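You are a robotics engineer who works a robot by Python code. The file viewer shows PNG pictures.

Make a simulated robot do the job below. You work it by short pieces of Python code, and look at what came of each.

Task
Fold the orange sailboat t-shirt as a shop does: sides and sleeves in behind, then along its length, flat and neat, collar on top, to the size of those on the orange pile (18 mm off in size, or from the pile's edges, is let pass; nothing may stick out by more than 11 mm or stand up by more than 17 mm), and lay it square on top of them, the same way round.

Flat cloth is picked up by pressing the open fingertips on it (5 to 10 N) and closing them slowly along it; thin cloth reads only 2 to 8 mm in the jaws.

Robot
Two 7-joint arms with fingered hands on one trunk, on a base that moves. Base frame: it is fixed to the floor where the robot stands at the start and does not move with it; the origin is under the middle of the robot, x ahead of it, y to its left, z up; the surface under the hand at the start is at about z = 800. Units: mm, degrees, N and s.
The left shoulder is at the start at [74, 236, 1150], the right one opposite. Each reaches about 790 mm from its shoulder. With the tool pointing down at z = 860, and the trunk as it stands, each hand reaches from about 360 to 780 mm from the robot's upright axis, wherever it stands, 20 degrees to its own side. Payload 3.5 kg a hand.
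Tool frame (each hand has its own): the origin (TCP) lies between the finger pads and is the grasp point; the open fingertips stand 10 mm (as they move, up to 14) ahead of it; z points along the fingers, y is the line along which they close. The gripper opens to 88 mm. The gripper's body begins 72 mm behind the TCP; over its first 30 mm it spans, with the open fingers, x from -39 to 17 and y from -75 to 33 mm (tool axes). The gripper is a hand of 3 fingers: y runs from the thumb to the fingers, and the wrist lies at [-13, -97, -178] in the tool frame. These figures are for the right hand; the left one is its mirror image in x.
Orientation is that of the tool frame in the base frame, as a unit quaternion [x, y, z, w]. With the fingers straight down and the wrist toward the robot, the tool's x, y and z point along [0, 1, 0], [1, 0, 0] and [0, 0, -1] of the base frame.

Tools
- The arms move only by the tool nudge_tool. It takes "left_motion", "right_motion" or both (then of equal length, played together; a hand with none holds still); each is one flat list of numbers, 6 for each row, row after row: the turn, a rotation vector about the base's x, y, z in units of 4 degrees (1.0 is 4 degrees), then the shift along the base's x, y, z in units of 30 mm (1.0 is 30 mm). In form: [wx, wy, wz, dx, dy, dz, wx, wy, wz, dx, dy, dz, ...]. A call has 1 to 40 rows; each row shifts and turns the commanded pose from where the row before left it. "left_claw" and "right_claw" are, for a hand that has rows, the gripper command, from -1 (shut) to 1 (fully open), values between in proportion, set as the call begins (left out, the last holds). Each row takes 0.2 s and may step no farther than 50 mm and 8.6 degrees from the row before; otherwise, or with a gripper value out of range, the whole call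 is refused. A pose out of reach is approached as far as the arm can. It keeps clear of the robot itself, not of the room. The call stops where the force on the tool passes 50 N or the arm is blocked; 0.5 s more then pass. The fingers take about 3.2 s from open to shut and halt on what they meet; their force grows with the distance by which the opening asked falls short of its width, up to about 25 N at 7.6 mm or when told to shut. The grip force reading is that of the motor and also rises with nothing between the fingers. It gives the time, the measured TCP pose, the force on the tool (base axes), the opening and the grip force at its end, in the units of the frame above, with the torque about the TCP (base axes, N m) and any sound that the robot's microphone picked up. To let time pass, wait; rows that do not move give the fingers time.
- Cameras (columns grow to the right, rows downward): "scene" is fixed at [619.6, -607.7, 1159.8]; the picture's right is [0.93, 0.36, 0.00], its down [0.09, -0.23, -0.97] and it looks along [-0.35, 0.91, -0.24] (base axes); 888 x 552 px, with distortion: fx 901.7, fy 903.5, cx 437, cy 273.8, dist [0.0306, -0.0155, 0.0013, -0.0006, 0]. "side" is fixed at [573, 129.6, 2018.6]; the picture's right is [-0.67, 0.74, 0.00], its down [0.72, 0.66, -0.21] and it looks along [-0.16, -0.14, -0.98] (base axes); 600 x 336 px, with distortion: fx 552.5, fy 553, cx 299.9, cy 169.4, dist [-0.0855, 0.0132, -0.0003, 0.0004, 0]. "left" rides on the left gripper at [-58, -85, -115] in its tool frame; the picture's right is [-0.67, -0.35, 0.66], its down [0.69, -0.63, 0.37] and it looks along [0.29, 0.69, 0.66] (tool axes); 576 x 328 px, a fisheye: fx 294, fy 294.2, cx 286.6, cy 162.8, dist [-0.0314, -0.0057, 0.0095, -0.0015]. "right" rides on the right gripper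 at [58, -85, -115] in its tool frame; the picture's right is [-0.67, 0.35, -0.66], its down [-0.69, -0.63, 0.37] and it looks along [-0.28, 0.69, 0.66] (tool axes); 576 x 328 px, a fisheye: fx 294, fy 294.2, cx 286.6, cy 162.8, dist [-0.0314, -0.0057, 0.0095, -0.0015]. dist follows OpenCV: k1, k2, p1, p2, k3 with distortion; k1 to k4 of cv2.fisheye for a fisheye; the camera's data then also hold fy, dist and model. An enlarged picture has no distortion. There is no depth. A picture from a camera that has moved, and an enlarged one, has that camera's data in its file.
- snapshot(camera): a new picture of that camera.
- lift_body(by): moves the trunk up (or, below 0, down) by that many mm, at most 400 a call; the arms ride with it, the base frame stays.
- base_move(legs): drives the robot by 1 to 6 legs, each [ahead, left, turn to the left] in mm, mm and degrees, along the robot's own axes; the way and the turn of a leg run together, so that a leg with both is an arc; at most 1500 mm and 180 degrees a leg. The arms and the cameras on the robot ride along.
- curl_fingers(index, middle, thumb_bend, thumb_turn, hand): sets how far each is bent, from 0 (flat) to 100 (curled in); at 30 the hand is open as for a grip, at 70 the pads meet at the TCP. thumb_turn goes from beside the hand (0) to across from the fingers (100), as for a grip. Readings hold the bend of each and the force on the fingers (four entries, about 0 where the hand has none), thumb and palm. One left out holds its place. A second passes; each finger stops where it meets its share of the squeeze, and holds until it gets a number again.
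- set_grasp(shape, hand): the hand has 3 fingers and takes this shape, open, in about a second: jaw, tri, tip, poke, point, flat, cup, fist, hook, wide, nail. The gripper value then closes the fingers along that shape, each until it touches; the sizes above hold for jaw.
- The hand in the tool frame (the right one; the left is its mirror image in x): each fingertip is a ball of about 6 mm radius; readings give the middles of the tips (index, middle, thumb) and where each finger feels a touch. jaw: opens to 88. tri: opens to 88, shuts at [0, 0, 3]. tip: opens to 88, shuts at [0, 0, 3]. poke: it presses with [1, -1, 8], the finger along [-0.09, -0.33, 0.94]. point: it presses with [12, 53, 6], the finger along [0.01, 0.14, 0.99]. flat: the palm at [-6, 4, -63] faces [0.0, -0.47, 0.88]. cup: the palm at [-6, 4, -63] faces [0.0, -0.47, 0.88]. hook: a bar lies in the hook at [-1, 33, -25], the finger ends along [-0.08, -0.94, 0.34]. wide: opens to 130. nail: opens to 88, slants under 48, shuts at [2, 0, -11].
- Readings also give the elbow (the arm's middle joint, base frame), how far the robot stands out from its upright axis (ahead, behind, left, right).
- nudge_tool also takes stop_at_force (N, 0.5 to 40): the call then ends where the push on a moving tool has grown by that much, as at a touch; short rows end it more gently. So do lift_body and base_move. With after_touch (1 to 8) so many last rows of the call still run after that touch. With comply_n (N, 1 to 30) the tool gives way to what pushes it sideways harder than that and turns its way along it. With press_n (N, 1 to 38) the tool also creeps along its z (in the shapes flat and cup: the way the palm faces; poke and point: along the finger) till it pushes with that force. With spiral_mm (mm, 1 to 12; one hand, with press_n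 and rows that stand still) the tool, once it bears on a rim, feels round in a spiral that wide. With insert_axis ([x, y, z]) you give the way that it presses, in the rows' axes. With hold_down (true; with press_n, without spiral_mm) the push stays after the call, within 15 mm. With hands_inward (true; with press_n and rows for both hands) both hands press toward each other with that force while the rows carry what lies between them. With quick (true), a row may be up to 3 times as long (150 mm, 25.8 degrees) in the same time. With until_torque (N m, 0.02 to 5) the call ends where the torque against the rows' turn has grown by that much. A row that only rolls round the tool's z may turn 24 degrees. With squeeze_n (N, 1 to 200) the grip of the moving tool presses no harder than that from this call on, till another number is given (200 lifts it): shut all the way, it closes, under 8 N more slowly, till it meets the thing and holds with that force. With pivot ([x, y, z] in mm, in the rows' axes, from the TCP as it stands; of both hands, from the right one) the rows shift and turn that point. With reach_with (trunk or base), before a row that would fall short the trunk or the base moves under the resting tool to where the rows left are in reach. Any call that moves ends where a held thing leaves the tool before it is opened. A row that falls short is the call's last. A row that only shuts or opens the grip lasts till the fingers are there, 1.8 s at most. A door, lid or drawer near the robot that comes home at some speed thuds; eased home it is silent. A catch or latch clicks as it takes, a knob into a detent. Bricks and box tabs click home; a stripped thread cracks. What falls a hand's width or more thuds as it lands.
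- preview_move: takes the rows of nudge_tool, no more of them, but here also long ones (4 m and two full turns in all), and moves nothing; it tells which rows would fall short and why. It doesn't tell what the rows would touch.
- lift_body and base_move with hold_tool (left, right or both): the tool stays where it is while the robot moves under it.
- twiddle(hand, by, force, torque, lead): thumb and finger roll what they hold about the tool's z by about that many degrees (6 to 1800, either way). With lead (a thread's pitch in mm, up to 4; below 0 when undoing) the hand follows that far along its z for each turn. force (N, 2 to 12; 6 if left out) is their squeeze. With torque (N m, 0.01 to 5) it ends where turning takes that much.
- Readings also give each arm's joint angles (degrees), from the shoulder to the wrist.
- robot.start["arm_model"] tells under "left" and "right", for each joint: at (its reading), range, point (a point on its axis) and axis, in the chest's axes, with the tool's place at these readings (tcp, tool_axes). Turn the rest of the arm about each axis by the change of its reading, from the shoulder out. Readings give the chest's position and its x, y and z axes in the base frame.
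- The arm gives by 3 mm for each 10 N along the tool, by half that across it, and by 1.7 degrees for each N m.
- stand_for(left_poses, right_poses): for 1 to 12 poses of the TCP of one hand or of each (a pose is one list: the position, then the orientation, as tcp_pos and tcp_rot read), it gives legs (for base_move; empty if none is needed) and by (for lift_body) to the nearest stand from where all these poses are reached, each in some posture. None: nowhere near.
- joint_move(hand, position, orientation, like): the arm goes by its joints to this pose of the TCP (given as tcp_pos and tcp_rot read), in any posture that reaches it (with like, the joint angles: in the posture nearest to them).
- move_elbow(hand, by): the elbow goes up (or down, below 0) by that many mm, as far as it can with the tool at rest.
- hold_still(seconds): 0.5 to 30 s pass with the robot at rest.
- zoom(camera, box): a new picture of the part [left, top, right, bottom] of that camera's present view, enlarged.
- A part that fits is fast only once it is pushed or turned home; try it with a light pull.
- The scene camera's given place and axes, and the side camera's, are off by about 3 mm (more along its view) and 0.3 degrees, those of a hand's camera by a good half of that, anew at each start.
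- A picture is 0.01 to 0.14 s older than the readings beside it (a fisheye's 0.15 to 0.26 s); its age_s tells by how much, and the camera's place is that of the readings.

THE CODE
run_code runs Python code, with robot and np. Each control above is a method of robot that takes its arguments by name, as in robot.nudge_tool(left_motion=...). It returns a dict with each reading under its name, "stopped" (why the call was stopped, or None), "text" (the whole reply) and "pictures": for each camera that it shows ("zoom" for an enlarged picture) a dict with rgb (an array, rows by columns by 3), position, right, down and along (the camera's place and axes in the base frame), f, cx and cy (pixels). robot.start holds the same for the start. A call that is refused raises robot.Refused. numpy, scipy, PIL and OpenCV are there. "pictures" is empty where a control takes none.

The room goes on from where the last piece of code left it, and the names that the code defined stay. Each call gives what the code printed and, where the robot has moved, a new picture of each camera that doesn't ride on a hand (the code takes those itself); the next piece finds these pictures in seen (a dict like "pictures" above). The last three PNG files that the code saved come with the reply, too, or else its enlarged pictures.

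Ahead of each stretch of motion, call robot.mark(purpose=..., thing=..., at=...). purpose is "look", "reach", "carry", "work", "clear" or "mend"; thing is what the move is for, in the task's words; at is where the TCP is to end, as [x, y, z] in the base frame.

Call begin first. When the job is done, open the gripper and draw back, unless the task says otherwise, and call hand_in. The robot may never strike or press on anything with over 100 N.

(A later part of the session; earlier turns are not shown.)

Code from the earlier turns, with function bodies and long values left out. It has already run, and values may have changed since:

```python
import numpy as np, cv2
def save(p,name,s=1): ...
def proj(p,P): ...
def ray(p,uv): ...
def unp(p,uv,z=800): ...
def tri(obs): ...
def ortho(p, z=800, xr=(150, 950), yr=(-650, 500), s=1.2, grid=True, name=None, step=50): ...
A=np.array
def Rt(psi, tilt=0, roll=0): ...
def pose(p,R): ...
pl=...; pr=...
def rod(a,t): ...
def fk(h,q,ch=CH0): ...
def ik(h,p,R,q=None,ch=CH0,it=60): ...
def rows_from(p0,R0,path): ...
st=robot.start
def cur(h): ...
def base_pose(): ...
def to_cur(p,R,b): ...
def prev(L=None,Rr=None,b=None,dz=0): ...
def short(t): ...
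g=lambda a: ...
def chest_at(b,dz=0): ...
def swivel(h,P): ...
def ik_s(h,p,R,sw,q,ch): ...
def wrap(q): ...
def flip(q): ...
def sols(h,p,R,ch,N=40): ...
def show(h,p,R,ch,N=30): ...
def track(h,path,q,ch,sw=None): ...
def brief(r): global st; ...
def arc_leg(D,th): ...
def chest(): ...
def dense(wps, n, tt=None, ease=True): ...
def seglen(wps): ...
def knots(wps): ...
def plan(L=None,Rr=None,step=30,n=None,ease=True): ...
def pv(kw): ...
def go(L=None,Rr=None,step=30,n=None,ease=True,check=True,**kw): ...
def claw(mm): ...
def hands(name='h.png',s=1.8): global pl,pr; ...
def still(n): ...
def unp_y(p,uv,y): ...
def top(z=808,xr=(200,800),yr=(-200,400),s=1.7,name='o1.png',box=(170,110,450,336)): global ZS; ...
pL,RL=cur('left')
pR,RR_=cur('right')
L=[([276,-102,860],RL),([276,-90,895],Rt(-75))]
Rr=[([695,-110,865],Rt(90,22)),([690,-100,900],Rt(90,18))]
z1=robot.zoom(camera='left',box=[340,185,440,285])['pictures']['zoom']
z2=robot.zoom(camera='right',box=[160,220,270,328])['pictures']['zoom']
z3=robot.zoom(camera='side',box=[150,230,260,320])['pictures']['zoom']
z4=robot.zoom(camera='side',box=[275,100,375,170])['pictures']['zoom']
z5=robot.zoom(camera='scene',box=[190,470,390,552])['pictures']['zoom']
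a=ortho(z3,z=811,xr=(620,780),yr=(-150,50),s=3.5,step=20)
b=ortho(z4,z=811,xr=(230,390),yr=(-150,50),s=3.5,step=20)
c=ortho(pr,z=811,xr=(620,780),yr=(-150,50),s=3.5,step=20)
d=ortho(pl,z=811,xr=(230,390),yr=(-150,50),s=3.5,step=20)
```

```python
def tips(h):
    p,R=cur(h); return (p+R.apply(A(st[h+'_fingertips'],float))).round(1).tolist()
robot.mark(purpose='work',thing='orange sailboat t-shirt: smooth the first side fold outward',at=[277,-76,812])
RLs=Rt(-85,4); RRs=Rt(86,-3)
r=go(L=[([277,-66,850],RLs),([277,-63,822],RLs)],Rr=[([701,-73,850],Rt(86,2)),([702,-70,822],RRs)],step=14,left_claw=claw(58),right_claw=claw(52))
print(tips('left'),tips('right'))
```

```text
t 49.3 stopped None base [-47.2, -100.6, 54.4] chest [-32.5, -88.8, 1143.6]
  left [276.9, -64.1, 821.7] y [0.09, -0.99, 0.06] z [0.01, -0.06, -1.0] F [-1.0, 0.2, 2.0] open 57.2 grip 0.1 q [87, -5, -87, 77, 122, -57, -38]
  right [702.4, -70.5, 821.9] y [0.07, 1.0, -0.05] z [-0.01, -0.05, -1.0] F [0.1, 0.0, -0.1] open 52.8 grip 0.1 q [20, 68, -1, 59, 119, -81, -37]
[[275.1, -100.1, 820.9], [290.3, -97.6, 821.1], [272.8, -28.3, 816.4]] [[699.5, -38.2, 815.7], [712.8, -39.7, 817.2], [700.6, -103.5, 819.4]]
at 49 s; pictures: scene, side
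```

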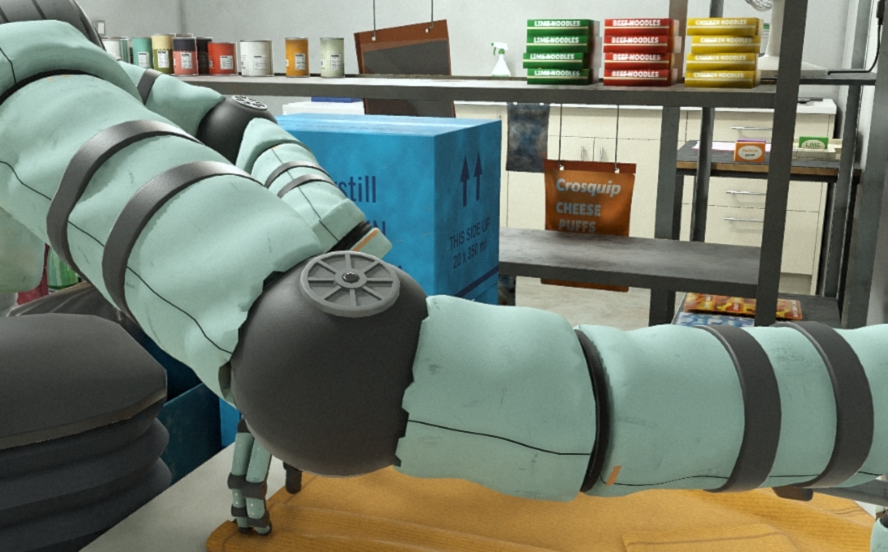

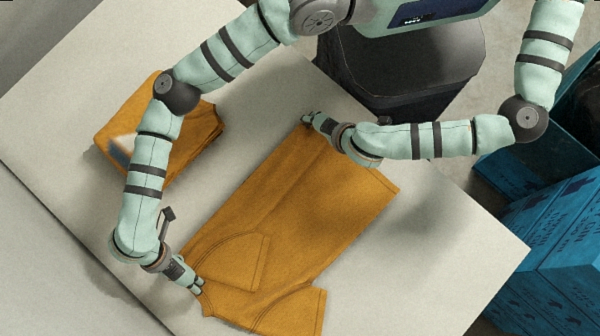

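```python
def shift(dL=None,dR=None,n=3,tail=0,**kw):
    m={}
    for h,d in (('left',dL),('right',dR)):
        if d is not None: m[h+'_motion']=([0.,0.,0.]+[float(v)/30/n for v in d])*n+still(tail)
    return brief(robot.nudge_tool(**m,**kw))
r=shift([0,0,-9.5],[0,0,-9],n=3)
print(tips('left'),tips('right'))
r=shift([1,-13,-1],[-1,-13,-1],n=5,tail=1,left_claw=claw(84),right_claw=claw(78))
print(tips('left'),tips('right'))
top(); hands()
```

```text
t 50.3 stopped None base [-47.1, -100.6, 54.4] chest [-32.5, -88.7, 1143.7]
  left [277.1, -63.4, 813.4] y [0.09, -0.99, 0.07] z [0.01, -0.07, -1.0] F [-0.8, 0.0, 6.8] open 57.2 grip 0.0 q [86, -6, -87, 76, 122, -57, -39]
  right [702.0, -70.5, 813.1] y [0.07, 1.0, -0.05] z [-0.01, -0.05, -1.0] F [-1.1, -0.3, 1.0] open 52.8 grip 0.0 q [20, 67, -2, 58, 118, -80, -38]
[[275.3, -99.4, 812.7], [290.5, -96.9, 812.9], [274.0, -28.2, 809.3]] [[699.1, -38.2, 806.9], [712.4, -39.7, 808.4], [700.2, -103.5, 810.6]]
t 52.1 stopped None base [-47.2, -100.5, 54.4] chest [-33.3, -88.5, 1143.7]
  left [277.8, -75.8, 812.1] y [0.09, -0.99, 0.06] z [0.01, -0.06, -1.0] F [-2.3, 2.8, 4.2] open 80.8 grip 0.0 q [86, -8, -87, 74, 121, -56, -38]
  right [700.5, -82.8, 812.9] y [0.07, 1.0, -0.05] z [-0.01, -0.05, -1.0] F [0.1, 0.0, 2.8] open 76.4 grip 2.4 q [17, 68, 0, 59, 119, -80, -39]
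[[276.5, -123.1, 812.2], [290.9, -122.5, 812.2], [272.7, -27.1, 807.9]] [[698.2, -42.6, 806.2], [713.0, -44.4, 807.8], [698.0, -117.1, 810.0]]
at 53 s; pictures: scene, side, o1.png, h.png
```

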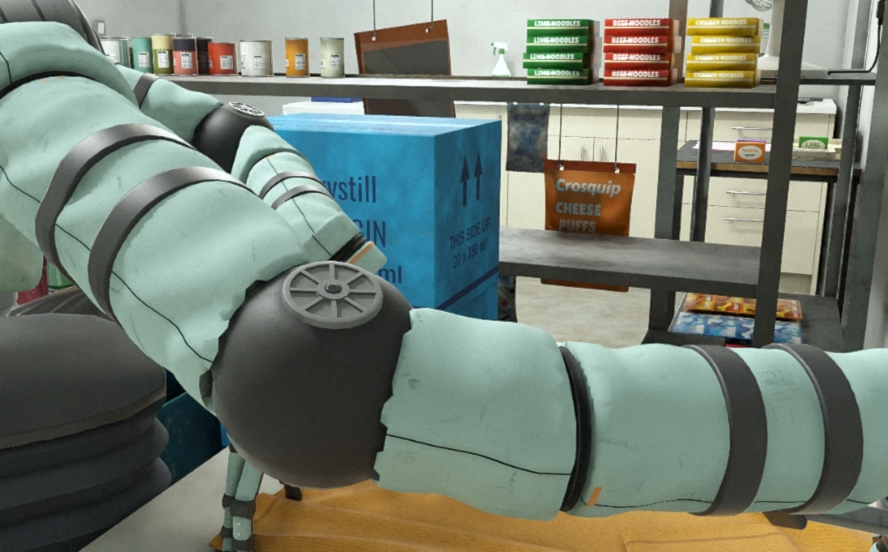

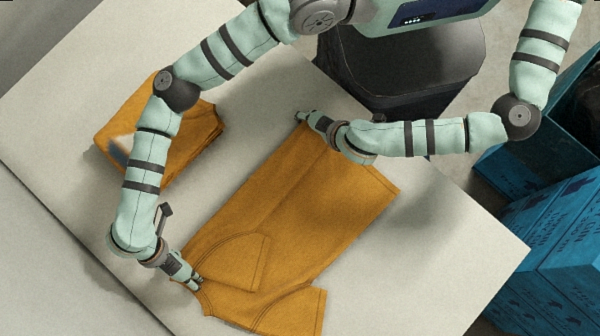

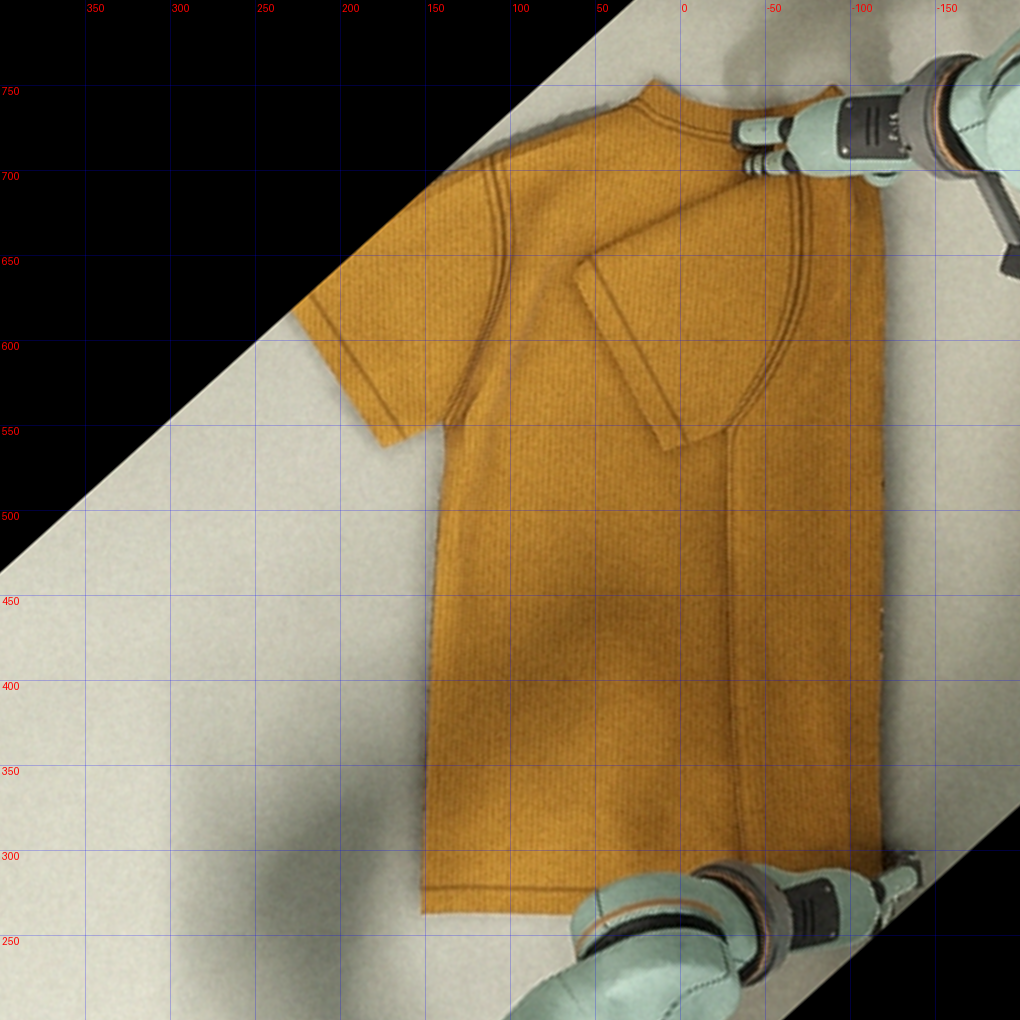

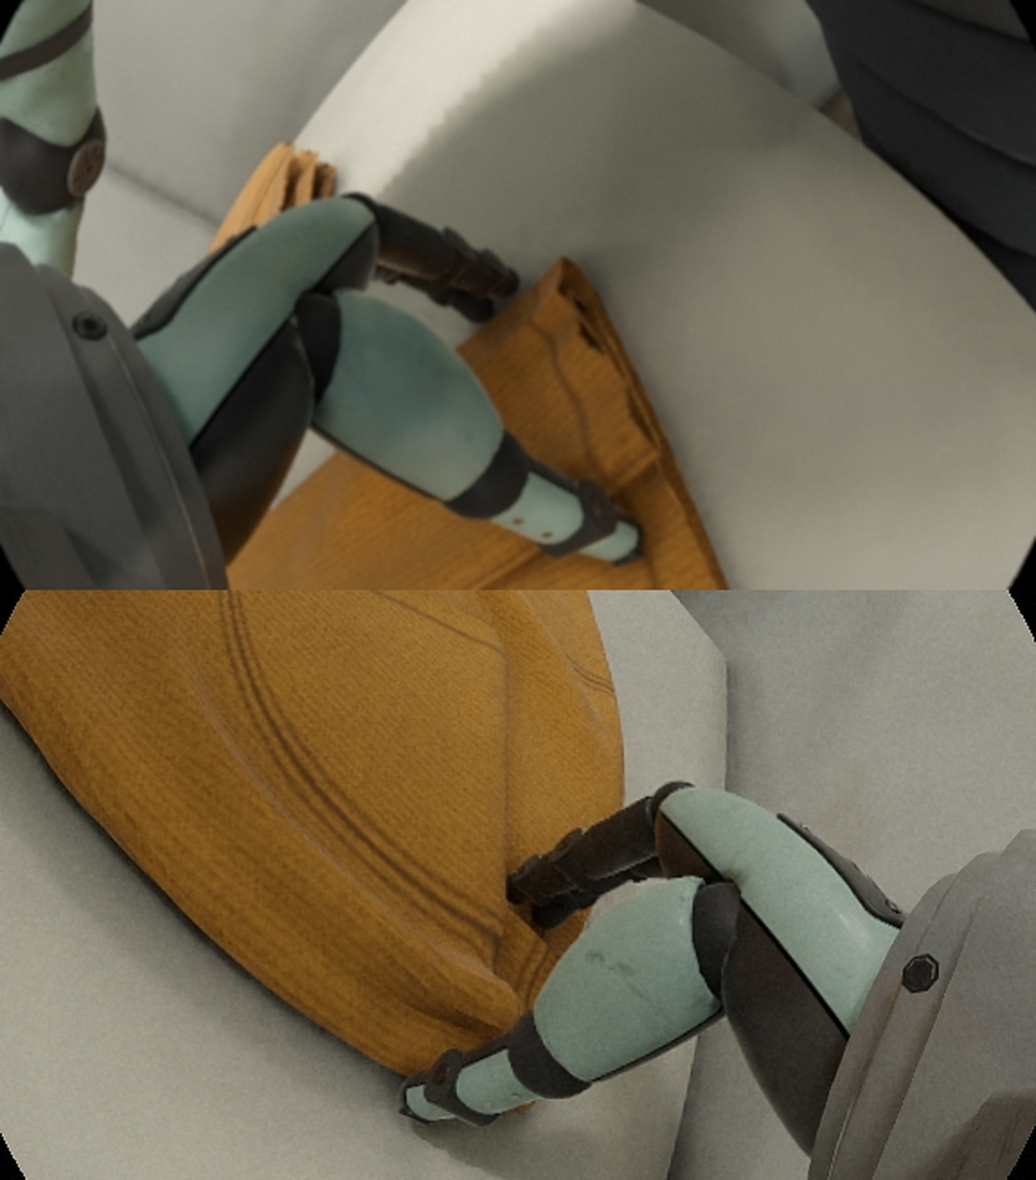

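```python
robot.mark(purpose='reach',thing='orange sailboat t-shirt, second side: hem corner and sleeve tip',at=[618,203,811])
pL,RL=cur('left'); pR,RR_=cur('right')
r=shift([0,0,24],[0,0,24],n=2)
r=go(L=[([277,-40,868],Rt(-85)),([276,90,870],Rt(-88)),([275,130,840],Rt(-88))],
     Rr=[([690,-40,875],Rt(86)),([630,150,885],Rt(90)),([618,200,850],Rt(90))],step=24,left_claw=claw(21),right_claw=claw(29))
print(tips('left'),tips('right'))
hands()
a=ortho(pl,z=806,xr=(200,400),yr=(-20,220),s=3,step=20); b=ortho(pr,z=806,xr=(520,720),yr=(70,310),s=3,step=20)
save(np.hstack([a,b]),'o2.png'); top()
```

```text
t 53.5 stopped None base [-47.2, -100.6, 54.4] chest [-32.6, -88.7, 1143.4]
  left [277.8, -76.0, 835.4] y [0.09, -0.99, 0.06] z [0.01, -0.06, -1.0] F [-1.7, -0.2, -0.4] open 80.0 grip 0.0 q [89, -6, -86, 78, 122, -56, -36]
  right [700.7, -83.2, 836.0] y [0.07, 1.0, -0.05] z [-0.01, -0.05, -1.0] F [0.2, 1.6, -1.5] open 79.2 grip 0.0 q [16, 70, 1, 62, 121, -82, -36]
t 57.0 stopped None base [-47.2, -100.6, 54.4] chest [-32.5, -87.1, 1143.0]
  left [275.5, 129.2, 839.6] y [0.04, -1.0, 0.01] z [-0.01, -0.01, -1.0] F [-2.0, -0.7, -1.9] open 20.4 grip 0.0 q [87, 13, -82, 72, 139, -77, -55]
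  right [618.9, 199.9, 849.7] y [-0.0, 1.0, -0.0] z [0.0, -0.0, -1.0] F [-0.3, -2.1, -1.6] open 29.2 grip 0.0 q [50, 50, -22, 61, 98, -75, -14]
[[270.9, 111.6, 836.4], [285.0, 113.4, 836.5], [274.6, 146.7, 837.0]] [[614.4, 219.4, 847.1], [627.4, 220.5, 846.5], [618.7, 179.4, 846.8]]
at 57 s; pictures: scene, side, h.png, o2.png, o1.png
```

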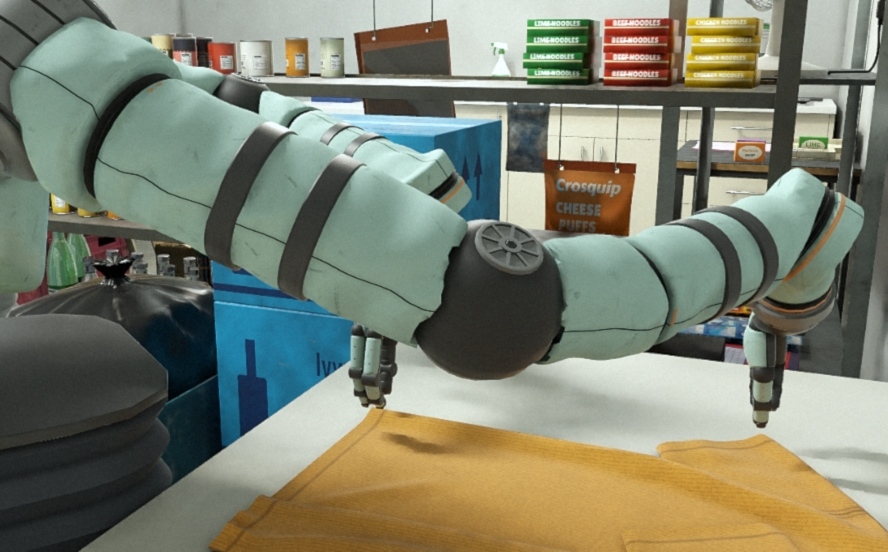

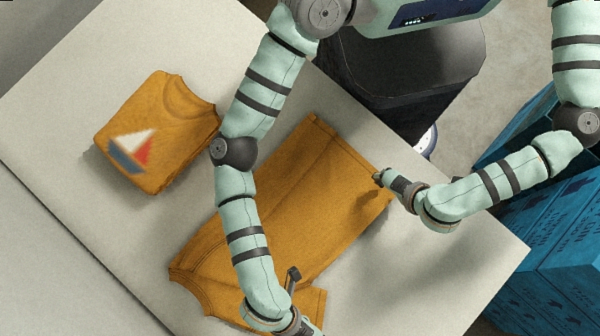

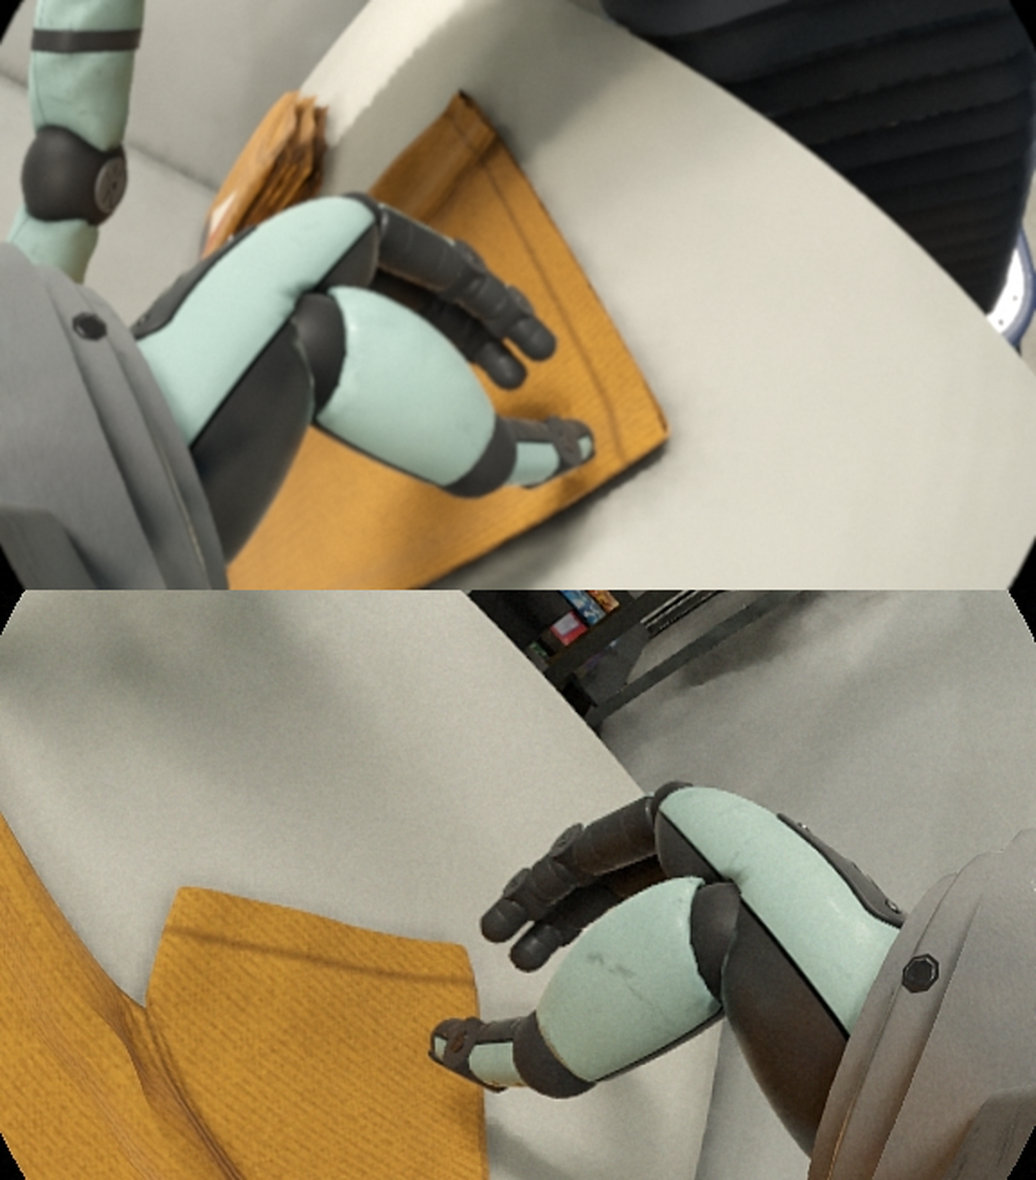

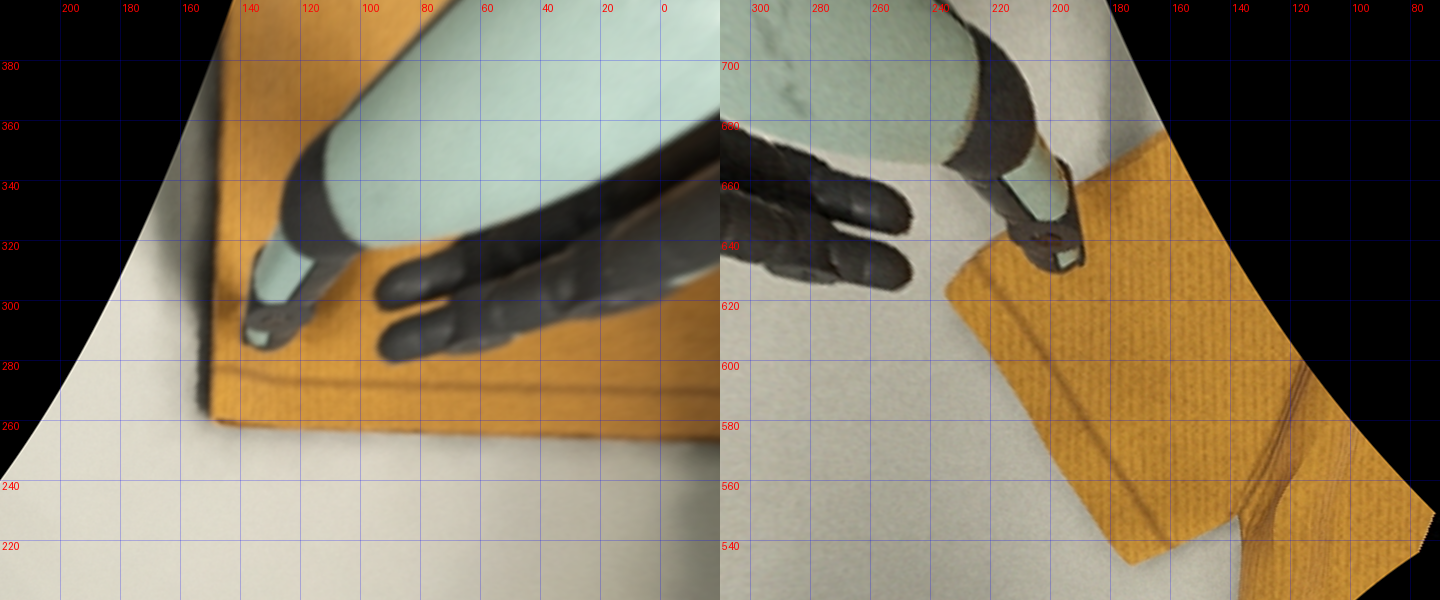

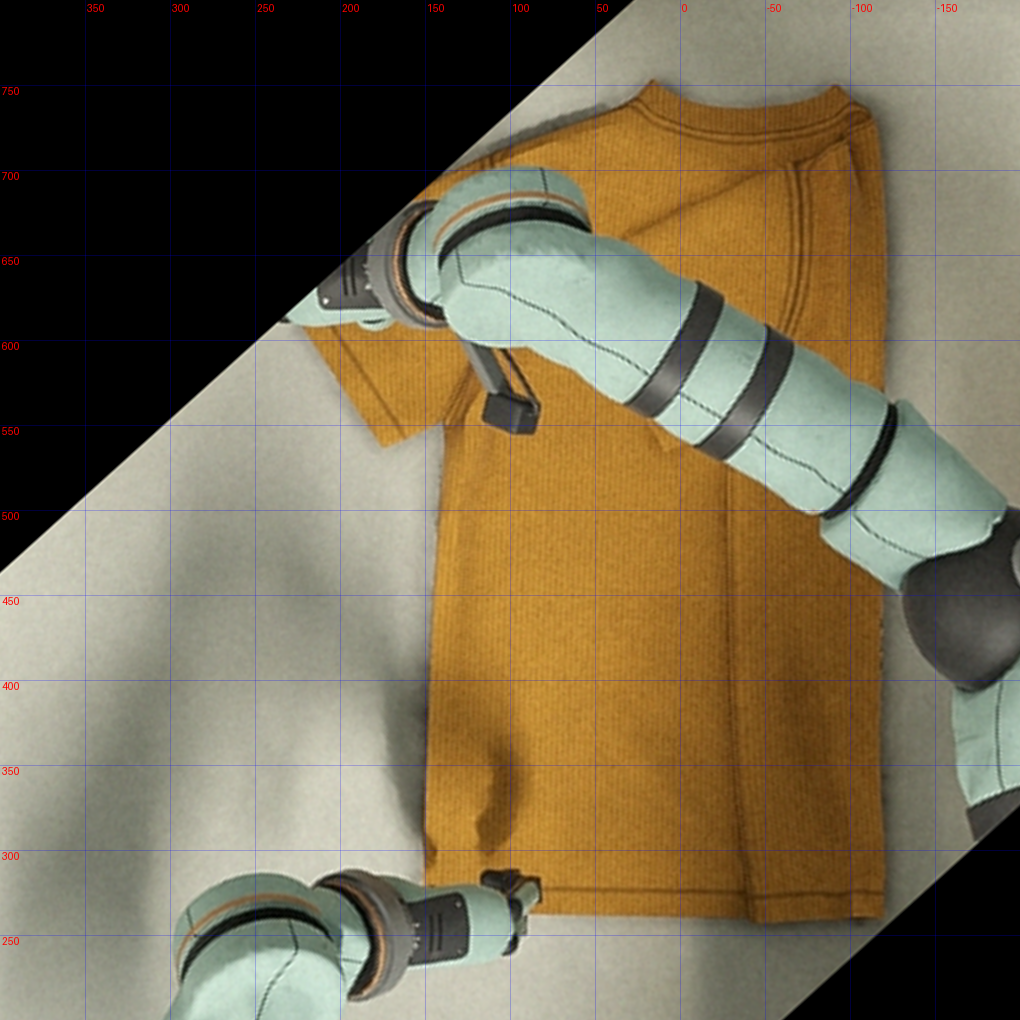

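```python
r=go(L=[([276,132,822],Rt(-88)),([276,132,811],Rt(-88))],Rr=[([620,204,822],Rt(90)),([620,204,809.5],Rt(90))],n=7,check=False)
print(tips('left'),tips('right'))
m=lambda d,n,t:[0.,0.,0.,d[0]/30/n,d[1]/30/n,d[2]/30/n]*n+still(t)
r=brief(robot.nudge_tool(left_motion=m([0,-10,0],4,4),right_motion=m([0,-8,0],4,4),press_n=6,left_claw=-1,right_claw=-1))
print(tips('left'),tips('right'))
def grips(name='a.png',s=1.3,bl=(255,150,395,290),br=(180,150,320,290)):
    global gl,gr
    gl=robot.zoom(camera='left',box=list(bl))['pictures']['zoom']; gr=robot.zoom(camera='right',box=list(br))['pictures']['zoom']
    save(np.hstack([gl['rgb'],gr['rgb']]),name,s)
grips()
```

```text
t 58.9 stopped None base [-47.1, -100.6, 54.4] chest [-33.2, -87.1, 1143.1]
  left [275.7, 131.8, 811.6] y [0.03, -1.0, -0.0] z [0.0, 0.0, -1.0] F [-1.1, 0.3, 3.5] open 20.4 grip 0.2 q [84, 11, -82, 69, 136, -77, -58]
  right [619.9, 204.5, 811.3] y [0.01, 1.0, 0.0] z [0.01, 0.0, -1.0] F [-0.6, 0.9, 6.6] open 29.2 grip 0.0 q [50, 47, -23, 56, 95, -70, -20]
[[270.9, 115.7, 808.3], [285.2, 116.0, 808.4], [274.9, 149.3, 809.1]] [[615.6, 224.0, 808.7], [628.6, 225.1, 808.2], [619.5, 184.0, 808.4]]
t 61.0 stopped None base [-47.2, -100.6, 54.4] chest [-34.0, -87.7, 1143.0]
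  left [275.4, 121.5, 811.8] y [0.03, -1.0, -0.0] z [0.0, 0.0, -1.0] F [-2.0, 1.1, 5.2] open 0.0 grip 25.6 q [84, 11, -83, 70, 135, -76, -57]
  right [619.6, 196.4, 812.1] y [0.01, 1.0, 0.0] z [0.01, 0.0, -1.0] F [1.0, -0.1, 6.5] open 0.0 grip 25.1 q [48, 48, -22, 57, 95, -70, -19]
[[271.0, 118.9, 808.3], [284.7, 119.8, 807.5], [276.1, 130.2, 808.3]] [[614.0, 201.8, 808.2], [629.1, 197.6, 808.2], [620.3, 190.9, 807.7]]
at 61 s; pictures: scene, side, a.png
```

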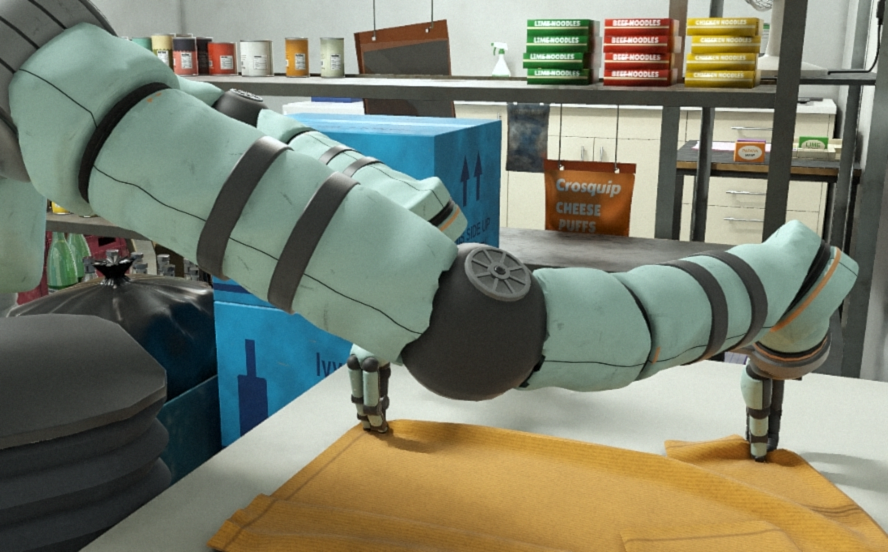

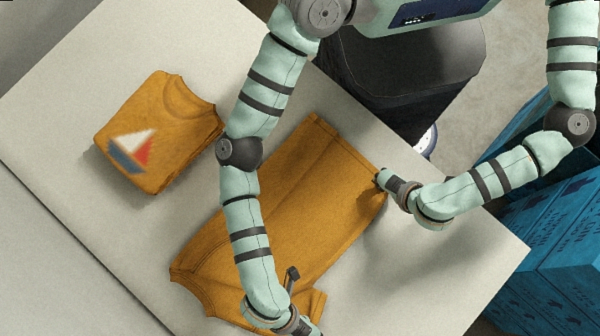

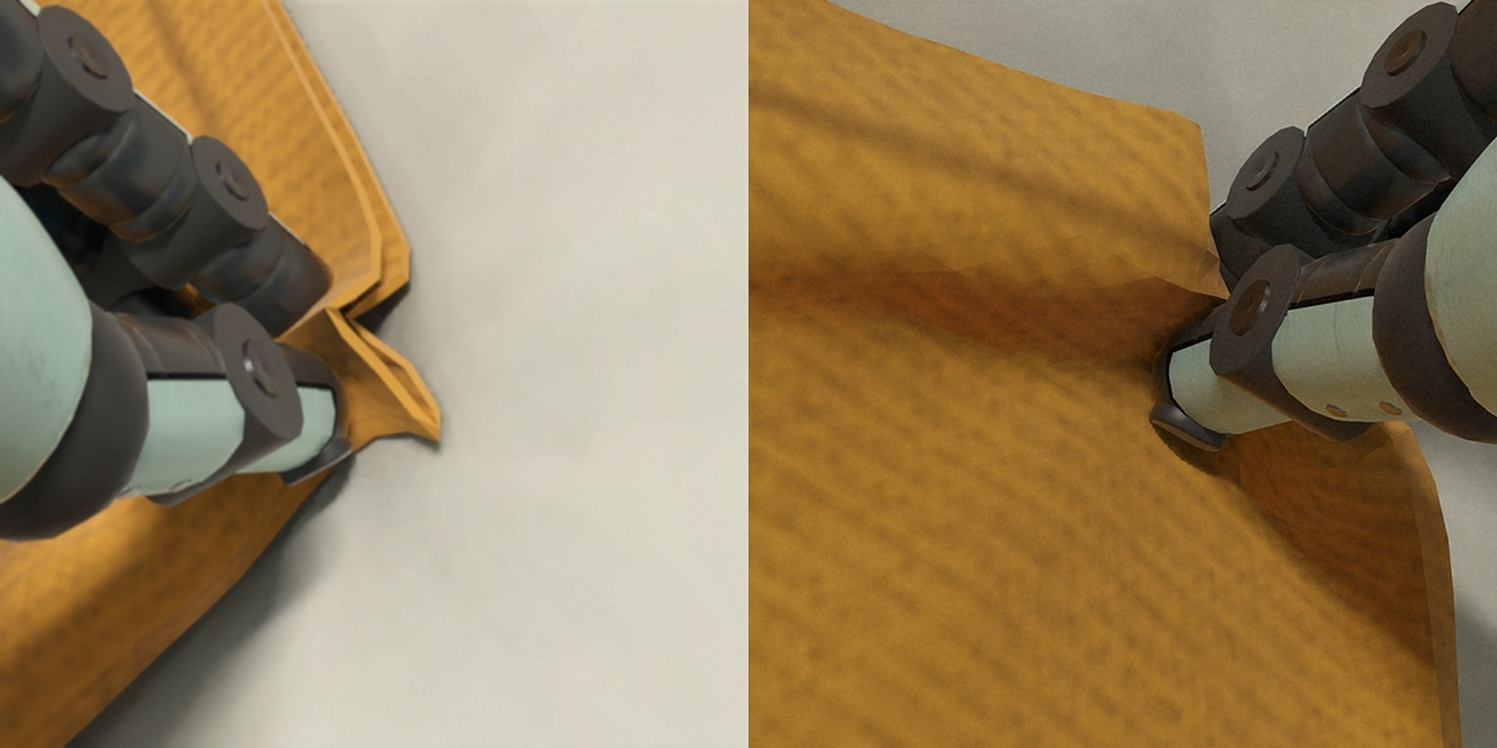

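```python
robot.mark(purpose='work',thing='orange sailboat t-shirt: fold the second side and sleeve in',at=[620,-33,828])
ymL,rL=81,41; ymR,rR=78,117
angs=[20,45,70,95,120,145]
L=[([275,ymL+rL*np.cos(np.radians(a)),812+8*a/180+rL*np.sin(np.radians(a))],Rt(-88,-30*a/180)) for a in angs]
Rr=[([620,ymR+rR*np.cos(np.radians(a))*(1-0.03*a/180),812+12*a/180+0.93*rR*np.sin(np.radians(a))],Rt(90,30*a/180)) for a in angs]
r=go(L,Rr,step=11)
if r: top(); hands(); print(st['right_elbow'])
```

```text
t 67.0 stopped None base [-47.2, -100.6, 54.4] chest [-32.6, -88.8, 1143.8]
  left [275.7, 47.9, 840.1] y [0.04, -0.91, -0.41] z [-0.01, 0.41, -0.91] F [0.7, 1.0, -0.1] open 0.0 grip 24.5 q [103, -1, -93, 80, 122, -70, -26]
  right [620.0, -16.1, 881.4] y [0.0, 0.91, 0.41] z [-0.0, 0.41, -0.91] F [-0.6, 0.9, 0.6] open 0.0 grip 24.6 q [0, 58, 20, 87, 127, -70, -41]
[397.0, -345.0, 986.0]
at 67 s; pictures: scene, side, o1.png, h.png
```

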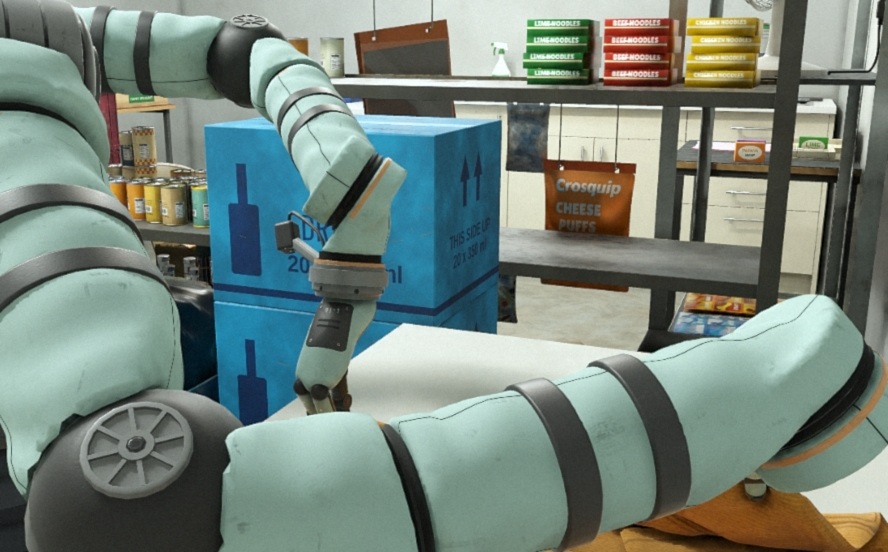

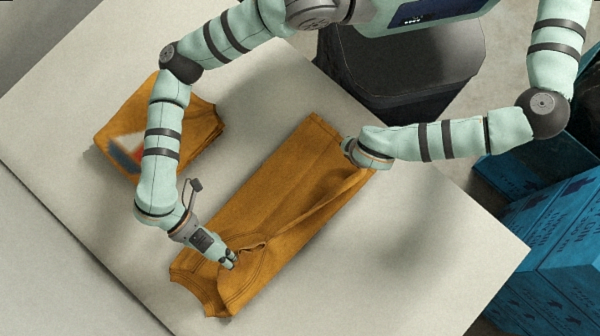

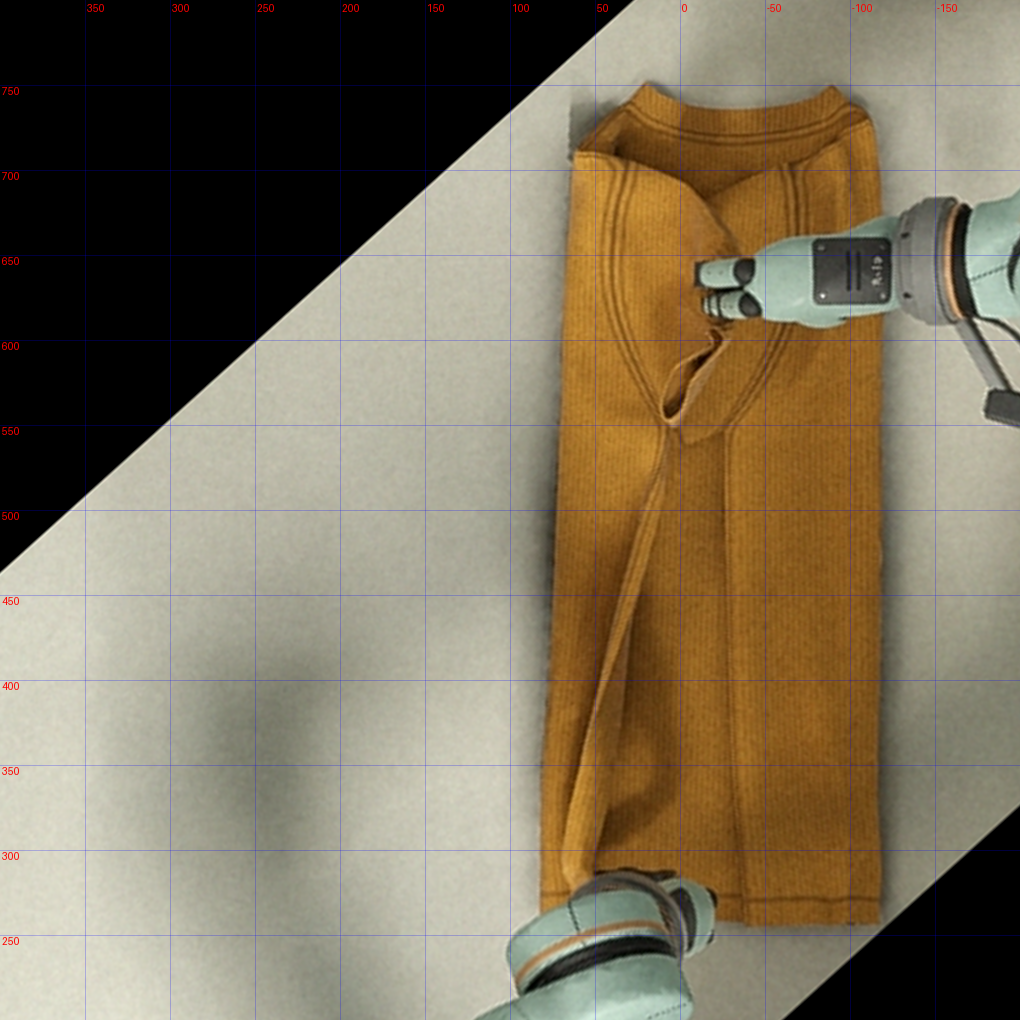

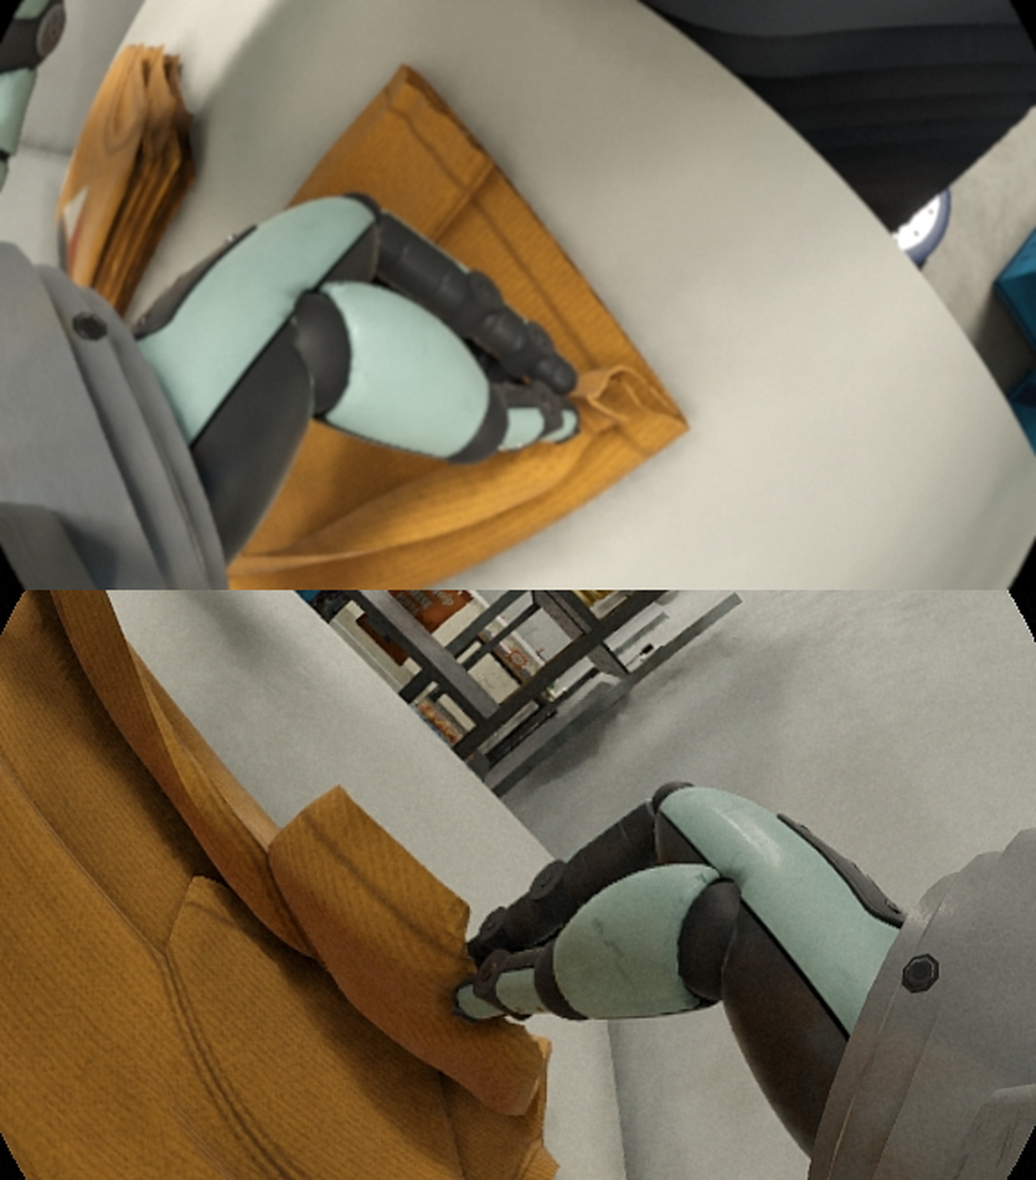

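```python
r=go([([275,40,832],Rt(-88,-28)),([274,35,823],Rt(-88,-32))],[([620,-27,855],Rt(90,28)),([620,-33,829],Rt(90,30))],step=8)
if r: top(s=1.7); save(ZS,'a.png',2.2); hands(); print(st['right_elbow'])
```

```text
t 69.1 stopped None base [-47.2, -100.6, 54.4] chest [-32.6, -88.7, 1143.3]
  left [273.4, 35.6, 823.0] y [0.03, -0.85, -0.53] z [-0.02, 0.53, -0.85] F [-1.1, 0.6, 2.1] open 0.0 grip 24.9 q [101, -7, -93, 77, 115, -78, -17]
  right [619.4, -32.6, 828.8] y [0.0, 0.87, 0.5] z [-0.0, 0.5, -0.87] F [0.4, 0.8, 1.8] open 0.0 grip 24.9 q [0, 49, 23, 79, 132, -74, -54]
[373.0, -334.0, 948.0]
at 69 s; pictures: scene, side, o1.png, a.png, h.png
```

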